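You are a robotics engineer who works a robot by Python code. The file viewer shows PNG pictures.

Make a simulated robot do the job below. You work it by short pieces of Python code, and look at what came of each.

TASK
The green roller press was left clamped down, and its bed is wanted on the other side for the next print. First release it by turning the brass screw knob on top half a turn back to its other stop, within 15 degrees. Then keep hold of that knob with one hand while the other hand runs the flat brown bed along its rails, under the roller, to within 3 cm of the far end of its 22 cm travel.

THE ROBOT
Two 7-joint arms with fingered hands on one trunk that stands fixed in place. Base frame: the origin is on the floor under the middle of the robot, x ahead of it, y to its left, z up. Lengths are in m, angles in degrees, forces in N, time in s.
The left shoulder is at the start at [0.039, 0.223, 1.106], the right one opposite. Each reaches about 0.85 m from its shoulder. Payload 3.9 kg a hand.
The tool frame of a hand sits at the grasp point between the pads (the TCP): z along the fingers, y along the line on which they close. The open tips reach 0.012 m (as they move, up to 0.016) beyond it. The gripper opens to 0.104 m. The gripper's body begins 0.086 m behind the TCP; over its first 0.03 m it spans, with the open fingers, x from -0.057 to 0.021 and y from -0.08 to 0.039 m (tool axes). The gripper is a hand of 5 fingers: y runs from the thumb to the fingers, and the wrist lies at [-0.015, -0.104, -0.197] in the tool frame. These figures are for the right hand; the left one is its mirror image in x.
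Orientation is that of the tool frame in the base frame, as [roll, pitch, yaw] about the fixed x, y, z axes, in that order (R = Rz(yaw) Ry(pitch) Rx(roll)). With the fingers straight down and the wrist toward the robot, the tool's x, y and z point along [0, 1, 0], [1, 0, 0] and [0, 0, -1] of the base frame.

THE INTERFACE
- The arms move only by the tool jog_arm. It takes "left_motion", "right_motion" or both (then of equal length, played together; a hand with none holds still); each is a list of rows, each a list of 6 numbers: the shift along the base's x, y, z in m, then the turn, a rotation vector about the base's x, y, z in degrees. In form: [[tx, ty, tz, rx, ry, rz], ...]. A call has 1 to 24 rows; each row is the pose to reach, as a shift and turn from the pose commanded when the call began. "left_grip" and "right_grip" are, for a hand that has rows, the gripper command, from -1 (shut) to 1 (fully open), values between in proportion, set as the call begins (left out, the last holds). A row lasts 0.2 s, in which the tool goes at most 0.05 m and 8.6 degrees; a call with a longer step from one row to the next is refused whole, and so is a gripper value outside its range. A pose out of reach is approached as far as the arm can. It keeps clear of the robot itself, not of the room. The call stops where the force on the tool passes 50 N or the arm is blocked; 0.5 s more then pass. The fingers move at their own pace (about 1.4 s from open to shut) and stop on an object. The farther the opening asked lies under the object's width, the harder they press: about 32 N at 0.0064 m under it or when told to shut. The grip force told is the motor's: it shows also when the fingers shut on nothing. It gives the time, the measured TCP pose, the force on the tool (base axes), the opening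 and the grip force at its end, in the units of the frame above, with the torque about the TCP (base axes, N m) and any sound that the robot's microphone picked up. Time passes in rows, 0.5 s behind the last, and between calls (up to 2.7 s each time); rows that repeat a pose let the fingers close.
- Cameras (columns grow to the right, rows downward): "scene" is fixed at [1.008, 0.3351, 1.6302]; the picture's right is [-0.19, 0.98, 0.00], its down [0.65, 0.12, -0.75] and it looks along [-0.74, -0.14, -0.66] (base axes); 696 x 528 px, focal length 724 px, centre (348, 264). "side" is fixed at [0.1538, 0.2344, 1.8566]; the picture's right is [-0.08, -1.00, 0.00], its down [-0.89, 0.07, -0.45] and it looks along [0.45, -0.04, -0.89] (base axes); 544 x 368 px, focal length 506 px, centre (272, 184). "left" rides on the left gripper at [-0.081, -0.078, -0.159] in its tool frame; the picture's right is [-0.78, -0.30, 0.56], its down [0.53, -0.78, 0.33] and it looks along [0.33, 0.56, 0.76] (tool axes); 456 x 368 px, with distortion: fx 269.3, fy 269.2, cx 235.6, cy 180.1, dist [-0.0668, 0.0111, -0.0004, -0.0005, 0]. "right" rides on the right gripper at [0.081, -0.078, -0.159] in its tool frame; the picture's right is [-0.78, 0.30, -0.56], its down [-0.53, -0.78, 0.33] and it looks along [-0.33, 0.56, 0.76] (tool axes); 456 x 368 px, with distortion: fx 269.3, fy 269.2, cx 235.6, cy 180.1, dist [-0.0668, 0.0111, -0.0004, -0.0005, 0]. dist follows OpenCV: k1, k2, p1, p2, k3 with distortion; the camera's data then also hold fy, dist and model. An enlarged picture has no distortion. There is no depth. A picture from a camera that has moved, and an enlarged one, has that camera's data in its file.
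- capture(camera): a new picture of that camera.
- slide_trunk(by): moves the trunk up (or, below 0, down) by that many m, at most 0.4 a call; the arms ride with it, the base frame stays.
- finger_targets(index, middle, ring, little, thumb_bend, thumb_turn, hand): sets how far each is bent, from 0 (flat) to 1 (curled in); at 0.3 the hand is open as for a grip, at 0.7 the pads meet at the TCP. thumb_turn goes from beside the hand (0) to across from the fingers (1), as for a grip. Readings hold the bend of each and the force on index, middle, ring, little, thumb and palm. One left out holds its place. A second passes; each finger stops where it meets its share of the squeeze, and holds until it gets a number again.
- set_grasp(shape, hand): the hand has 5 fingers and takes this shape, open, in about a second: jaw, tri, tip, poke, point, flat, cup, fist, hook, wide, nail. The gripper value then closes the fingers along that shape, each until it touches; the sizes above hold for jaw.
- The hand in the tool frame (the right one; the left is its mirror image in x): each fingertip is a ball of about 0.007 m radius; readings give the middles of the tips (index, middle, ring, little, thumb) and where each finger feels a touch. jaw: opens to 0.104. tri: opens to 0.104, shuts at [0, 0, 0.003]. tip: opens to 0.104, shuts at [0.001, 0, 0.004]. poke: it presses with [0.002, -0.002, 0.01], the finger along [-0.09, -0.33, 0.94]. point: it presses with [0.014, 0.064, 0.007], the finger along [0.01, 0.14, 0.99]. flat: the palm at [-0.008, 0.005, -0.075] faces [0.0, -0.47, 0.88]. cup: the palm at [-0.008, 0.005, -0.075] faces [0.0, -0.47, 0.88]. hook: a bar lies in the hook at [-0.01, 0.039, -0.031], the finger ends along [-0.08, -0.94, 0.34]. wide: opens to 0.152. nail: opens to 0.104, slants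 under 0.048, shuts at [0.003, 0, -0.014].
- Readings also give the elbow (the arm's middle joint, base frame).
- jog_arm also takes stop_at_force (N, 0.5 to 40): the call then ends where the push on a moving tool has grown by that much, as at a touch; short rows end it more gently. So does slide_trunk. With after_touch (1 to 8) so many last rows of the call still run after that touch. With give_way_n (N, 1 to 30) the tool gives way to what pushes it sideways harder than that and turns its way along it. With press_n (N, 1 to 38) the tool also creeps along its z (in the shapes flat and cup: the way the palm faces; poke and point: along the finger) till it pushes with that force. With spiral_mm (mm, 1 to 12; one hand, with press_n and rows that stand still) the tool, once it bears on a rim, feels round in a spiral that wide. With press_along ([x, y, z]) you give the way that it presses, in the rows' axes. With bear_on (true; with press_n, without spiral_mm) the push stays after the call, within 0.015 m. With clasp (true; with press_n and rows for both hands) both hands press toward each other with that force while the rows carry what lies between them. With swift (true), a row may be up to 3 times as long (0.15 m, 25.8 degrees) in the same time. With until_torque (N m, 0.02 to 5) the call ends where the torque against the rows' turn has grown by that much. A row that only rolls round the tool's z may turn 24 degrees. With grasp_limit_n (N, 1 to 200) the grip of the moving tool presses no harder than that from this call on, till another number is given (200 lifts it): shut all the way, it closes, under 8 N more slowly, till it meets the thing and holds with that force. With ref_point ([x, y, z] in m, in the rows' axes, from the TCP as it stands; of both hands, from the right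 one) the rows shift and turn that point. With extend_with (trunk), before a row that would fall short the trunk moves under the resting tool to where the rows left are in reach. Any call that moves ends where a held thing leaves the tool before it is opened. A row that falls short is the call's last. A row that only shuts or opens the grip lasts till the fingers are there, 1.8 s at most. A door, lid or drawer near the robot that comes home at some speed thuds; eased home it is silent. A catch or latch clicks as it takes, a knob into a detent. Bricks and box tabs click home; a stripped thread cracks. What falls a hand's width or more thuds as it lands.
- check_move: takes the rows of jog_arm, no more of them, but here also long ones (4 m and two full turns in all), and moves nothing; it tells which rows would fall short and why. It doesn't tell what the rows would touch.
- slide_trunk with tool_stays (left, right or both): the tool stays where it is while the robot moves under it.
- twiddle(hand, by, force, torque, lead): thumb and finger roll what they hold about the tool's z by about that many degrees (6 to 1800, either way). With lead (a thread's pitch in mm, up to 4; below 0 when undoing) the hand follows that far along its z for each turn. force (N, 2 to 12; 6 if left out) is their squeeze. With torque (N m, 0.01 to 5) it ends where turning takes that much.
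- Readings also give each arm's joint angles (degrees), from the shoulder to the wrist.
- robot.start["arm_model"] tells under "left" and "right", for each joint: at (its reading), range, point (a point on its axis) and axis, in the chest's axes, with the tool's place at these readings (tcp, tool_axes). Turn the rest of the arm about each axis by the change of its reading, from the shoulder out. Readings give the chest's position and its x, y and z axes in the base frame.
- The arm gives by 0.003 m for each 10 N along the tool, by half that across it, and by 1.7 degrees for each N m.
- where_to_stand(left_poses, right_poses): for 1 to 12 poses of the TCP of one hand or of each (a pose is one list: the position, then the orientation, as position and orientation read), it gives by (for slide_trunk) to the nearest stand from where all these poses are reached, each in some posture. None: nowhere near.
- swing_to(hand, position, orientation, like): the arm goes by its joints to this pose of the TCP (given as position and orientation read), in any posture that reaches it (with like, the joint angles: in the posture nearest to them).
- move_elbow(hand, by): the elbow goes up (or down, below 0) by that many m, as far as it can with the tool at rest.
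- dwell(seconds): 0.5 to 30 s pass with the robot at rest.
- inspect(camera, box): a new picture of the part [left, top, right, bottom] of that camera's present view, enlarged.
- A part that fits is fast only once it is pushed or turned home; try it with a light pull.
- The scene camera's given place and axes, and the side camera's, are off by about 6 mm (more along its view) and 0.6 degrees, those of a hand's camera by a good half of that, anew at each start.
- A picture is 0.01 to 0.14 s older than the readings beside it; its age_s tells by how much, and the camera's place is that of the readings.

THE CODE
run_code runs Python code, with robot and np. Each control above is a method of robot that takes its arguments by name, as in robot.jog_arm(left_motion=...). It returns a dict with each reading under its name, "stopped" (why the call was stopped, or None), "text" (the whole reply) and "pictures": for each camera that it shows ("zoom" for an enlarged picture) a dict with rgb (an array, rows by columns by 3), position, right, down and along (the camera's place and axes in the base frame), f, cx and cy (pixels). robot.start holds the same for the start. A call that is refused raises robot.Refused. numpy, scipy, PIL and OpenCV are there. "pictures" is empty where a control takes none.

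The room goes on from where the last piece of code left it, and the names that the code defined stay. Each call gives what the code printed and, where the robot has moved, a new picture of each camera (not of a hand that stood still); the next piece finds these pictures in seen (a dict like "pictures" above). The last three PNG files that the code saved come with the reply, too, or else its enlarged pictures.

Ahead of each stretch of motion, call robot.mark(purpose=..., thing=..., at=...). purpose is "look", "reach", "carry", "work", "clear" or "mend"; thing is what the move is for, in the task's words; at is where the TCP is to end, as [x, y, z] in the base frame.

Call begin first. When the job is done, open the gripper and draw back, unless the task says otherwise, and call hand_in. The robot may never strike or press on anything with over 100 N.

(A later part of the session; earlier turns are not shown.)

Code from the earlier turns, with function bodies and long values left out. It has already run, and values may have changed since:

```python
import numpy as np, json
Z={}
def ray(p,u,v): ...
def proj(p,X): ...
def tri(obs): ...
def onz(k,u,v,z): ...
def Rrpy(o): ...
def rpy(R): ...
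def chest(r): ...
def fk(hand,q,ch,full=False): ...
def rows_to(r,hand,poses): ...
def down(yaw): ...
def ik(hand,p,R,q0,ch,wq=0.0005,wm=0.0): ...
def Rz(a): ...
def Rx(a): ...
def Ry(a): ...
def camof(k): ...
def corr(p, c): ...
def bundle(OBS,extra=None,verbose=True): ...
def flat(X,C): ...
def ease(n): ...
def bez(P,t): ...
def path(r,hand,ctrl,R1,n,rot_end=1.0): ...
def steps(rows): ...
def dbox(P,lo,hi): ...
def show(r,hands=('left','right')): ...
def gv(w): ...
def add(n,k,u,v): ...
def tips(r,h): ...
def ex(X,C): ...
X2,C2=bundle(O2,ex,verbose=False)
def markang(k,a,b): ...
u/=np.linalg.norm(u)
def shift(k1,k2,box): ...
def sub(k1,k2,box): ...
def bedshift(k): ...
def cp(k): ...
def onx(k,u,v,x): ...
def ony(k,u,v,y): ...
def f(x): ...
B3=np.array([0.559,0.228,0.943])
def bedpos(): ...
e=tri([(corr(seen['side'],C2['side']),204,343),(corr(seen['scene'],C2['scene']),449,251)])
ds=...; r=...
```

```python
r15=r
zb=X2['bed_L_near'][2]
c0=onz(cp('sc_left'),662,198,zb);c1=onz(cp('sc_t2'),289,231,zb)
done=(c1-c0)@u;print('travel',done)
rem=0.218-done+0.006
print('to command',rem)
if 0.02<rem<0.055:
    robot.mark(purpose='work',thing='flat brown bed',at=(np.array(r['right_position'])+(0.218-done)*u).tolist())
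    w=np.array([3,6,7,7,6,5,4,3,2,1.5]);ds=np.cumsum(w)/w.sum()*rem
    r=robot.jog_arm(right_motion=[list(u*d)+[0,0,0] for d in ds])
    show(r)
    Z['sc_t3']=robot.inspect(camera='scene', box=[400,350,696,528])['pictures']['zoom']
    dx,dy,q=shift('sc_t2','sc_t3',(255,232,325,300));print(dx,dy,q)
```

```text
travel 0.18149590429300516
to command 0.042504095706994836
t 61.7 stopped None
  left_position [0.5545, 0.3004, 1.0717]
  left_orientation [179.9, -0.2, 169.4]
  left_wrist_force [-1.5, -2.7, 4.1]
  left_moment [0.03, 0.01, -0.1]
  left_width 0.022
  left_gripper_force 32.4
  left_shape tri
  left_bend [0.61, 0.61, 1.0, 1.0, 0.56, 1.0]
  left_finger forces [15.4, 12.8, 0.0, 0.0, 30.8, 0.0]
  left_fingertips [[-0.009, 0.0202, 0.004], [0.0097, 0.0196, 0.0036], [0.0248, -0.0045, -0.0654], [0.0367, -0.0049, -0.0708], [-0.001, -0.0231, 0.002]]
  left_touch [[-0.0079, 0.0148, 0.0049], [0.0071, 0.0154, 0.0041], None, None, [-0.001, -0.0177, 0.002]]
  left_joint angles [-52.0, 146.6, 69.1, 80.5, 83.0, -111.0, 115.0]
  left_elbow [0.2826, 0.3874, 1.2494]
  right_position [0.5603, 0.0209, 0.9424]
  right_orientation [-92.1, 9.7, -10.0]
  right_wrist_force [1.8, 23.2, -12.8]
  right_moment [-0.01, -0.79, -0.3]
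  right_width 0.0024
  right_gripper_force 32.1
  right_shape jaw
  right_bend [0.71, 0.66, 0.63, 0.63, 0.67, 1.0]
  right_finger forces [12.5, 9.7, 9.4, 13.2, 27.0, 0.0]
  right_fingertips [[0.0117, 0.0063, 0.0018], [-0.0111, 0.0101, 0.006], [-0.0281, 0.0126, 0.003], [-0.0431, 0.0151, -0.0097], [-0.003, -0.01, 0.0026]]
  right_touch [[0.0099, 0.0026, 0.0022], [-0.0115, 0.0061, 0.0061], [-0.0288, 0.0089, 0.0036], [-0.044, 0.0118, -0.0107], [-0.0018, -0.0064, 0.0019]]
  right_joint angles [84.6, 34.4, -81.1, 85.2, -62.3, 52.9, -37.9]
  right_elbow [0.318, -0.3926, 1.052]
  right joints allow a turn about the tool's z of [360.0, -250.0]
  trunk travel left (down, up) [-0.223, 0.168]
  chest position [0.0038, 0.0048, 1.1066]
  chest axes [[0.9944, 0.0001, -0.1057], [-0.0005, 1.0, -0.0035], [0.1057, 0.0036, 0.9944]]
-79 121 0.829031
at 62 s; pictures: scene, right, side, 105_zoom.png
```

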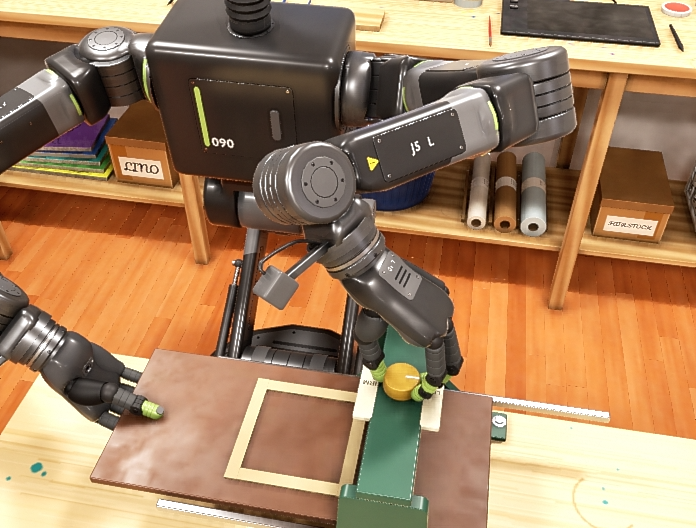

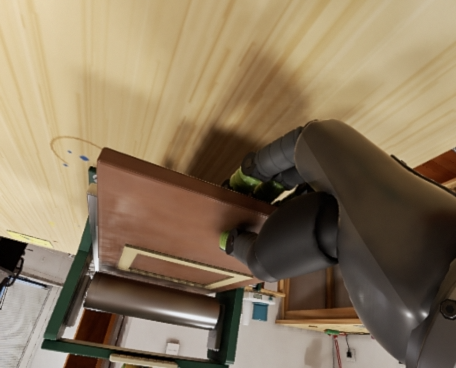

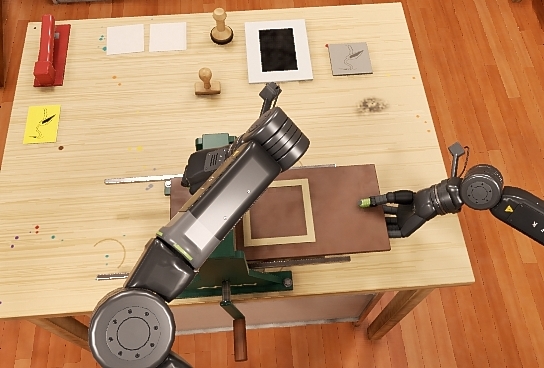

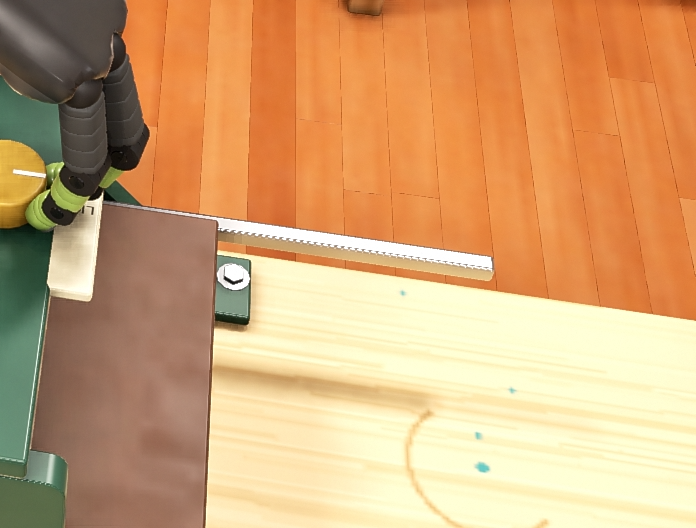

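```python
r16=r
print('travel',(onz(cp('sc_t3'),217,221,zb)-c0)@u)
RR=[[0,0.001,-0.001,0,0,0],[0,0.001,-0.002,0,0,0],[0,-0.003,-0.003,0,-1,0],[0,-0.014,-0.003,0,-3,0],[0,-0.03,-0.003,0,-5,0],[-0.002,-0.05,-0.002,0,-7,0],[-0.006,-0.07,0.005,0,-9,0],[-0.013,-0.087,0.02,0,-10,0],[-0.022,-0.099,0.04,0,-11,0],[-0.031,-0.107,0.06,0,-11,0],[-0.037,-0.111,0.074,0,-11,0],[-0.04,-0.112,0.08,0,-11,0]]
LL=[[0,0,0,0,0,0],[0,0,0,0,0,0],[0,0,0.001,0,0,0],[0,0,0.007,0,0,-1],[0,0,0.02,0,0,-3],[-0.002,0.001,0.038,0,0,-8],[-0.008,0.005,0.058,0,0,-15],[-0.018,0.012,0.077,0,0,-22],[-0.03,0.021,0.093,0,0,-29],[-0.042,0.03,0.105,0,0,-35],[-0.05,0.037,0.112,0,0,-39],[-0.054,0.04,0.115,0,0,-41]]
cr=robot.check_move(right_motion=RR)['text'];cl=robot.check_move(left_motion=LL)['text'];print(cr[:150]);print(cl[:150])
if cr.startswith('every') and cl.startswith('every'):
    robot.mark(purpose='clear',thing='flat brown bed',at=(np.array(r['right_position'])+RR[-1][:3]+[0,-0.011,0.003]).tolist())
    r=robot.jog_arm(right_motion=RR,right_grip=gv(0.06))
    print(r['stopped'],r['right_position'],r['right_wrist_force'],r.get('heard'))
    robot.mark(purpose='clear',thing='brass screw knob',at=(np.array(r['left_position'])+LL[-1][:3]).tolist())
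    r=robot.jog_arm(left_motion=LL,left_grip=gv(0.085))
    show(r)
    Z['sc_k7']=robot.inspect(camera='scene', box=[344,338,460,426])['pictures']['zoom']
    Z['sc_t4']=robot.inspect(camera='scene', box=[400,350,696,528])['pictures']['zoom']
```

```text
travel 0.21690933621725172
every row is in reach
right fingertips at the last pose, as now bent (base frame): [[0.533, -0.101, 1.024], [0.513, -0.093, 1.02], [0.494, -0.093, 1.0
every row is in reach
left fingertips at the last pose, as now bent (base frame): [[0.521, 0.346, 1.182], [0.51, 0.36, 1.182], [0.481, 0.357, 1.251], 
None [0.5219, -0.1, 1.0297] [1.0, 0.2, -0.7] None
t 69.5 stopped None
  left_position [0.5001, 0.3392, 1.1867]
  left_orientation [179.6, -0.3, 128.6]
  left_wrist_force [0.3, -0.2, 0.6]
  left_moment [0.03, 0.01, -0.04]
  left_width 0.0849
  left_gripper_force 0.1
  left_shape tri
  left_bend [0.37, 0.38, 0.95, 0.96, 0.38, 0.98]
  left_finger forces [0.0, 0.0, 0.0, 0.1, 0.1, 0.1]
  left_fingertips [[-0.0083, 0.0499, 0.0041], [0.0085, 0.0489, 0.0042], [0.025, -0.0064, -0.0555], [0.0359, -0.0077, -0.0616], [-0.0004, -0.0516, 0.0031]]
  left_joint angles [-33.8, 129.8, 71.1, 92.3, 84.9, -100.2, 71.0]
  left_elbow [0.1877, 0.4637, 1.2719]
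  right_position [0.5224, -0.1002, 1.0296]
  right_orientation [-89.9, 0.1, -10.1]
  right_wrist_force [0.3, -0.5, -0.4]
  right_moment [0.01, 0.01, 0.01]
  right_width 0.0598
  right_gripper_force 0.1
  right_shape jaw
  right_bend [0.47, 0.47, 0.47, 0.47, 0.47, 1.0]
  right_finger forces [0.0, 0.0, 0.0, 0.1, 0.0, 0.0]
  right_fingertips [[0.006, 0.0367, 0.0035], [-0.0112, 0.0383, 0.004], [-0.0265, 0.0382, -0.0009], [-0.0419, 0.0399, -0.0127], [0.0, -0.0377, 0.0034]]
  right_joint angles [88.0, 55.3, -73.9, 99.2, -58.6, 58.5, -43.9]
  right_elbow [0.2392, -0.4821, 1.0849]
  left joints allow a turn about the tool's z of [130.0, -40.0]
  trunk travel left (down, up) [-0.223, 0.168]
  chest position [-0.0003, -0.0001, 1.1085]
  chest axes [[0.9947, 0.0, -0.1027], [0.0, 1.0, 0.0], [0.1027, 0.0, 0.9947]]
at 70 s; pictures: scene, right, left, side, 111_zoom.png, 112_zoom.png
```

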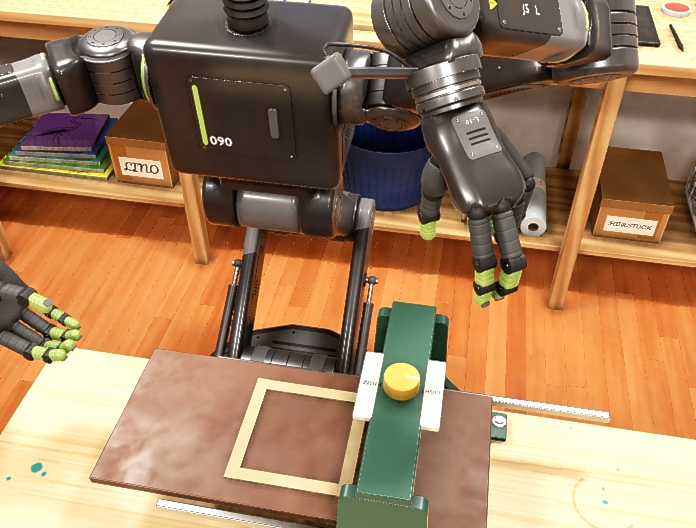

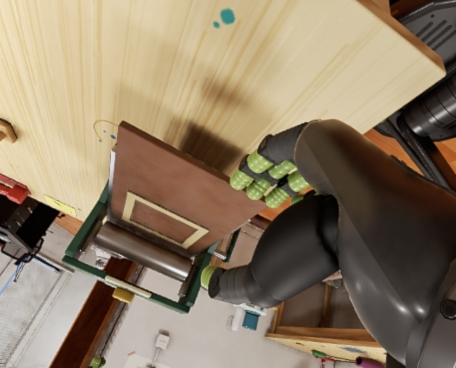

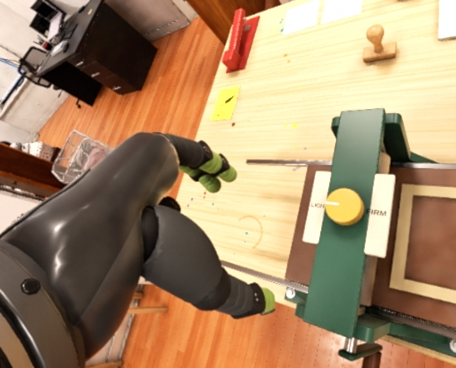

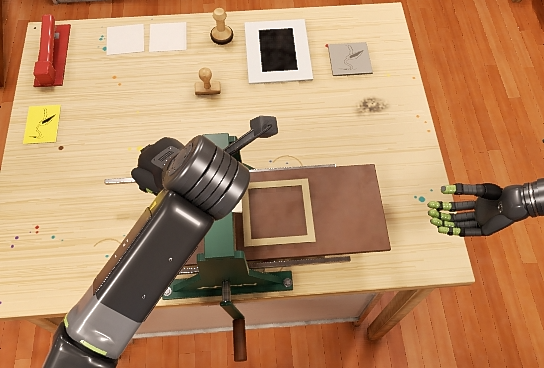

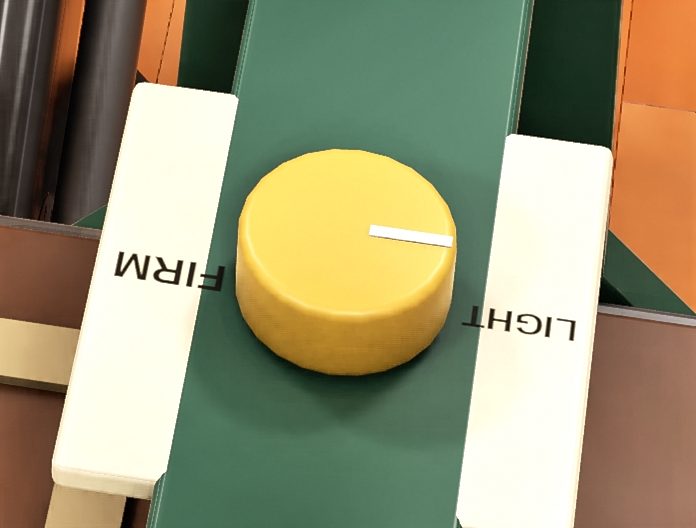

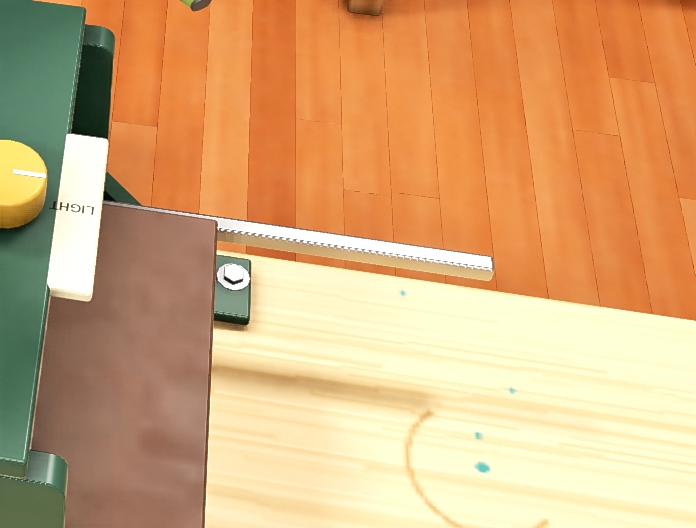

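```python
print('knob turned',markang('sc_k7',(370,231),(452,241.5))-markang('sc_k6',(653/2,446/2),(489/2,424/2)))
print('bed travel',(onz(cp('sc_t4'),216.5,221,zb)-c0)@u)
ps=corr(seen['side'],C2['side'])
print('by the side camera',(onz(ps,390,250,zb)-X2['bed_R_near'])@u)
```

```text
knob turned 180.4473145325963
bed travel 0.21715502776458467
by the side camera 0.21498476239466138
at 70 s; pictures: none, as the robot has not moved
```

Request:
hand_in()

```text
Handed in.
```

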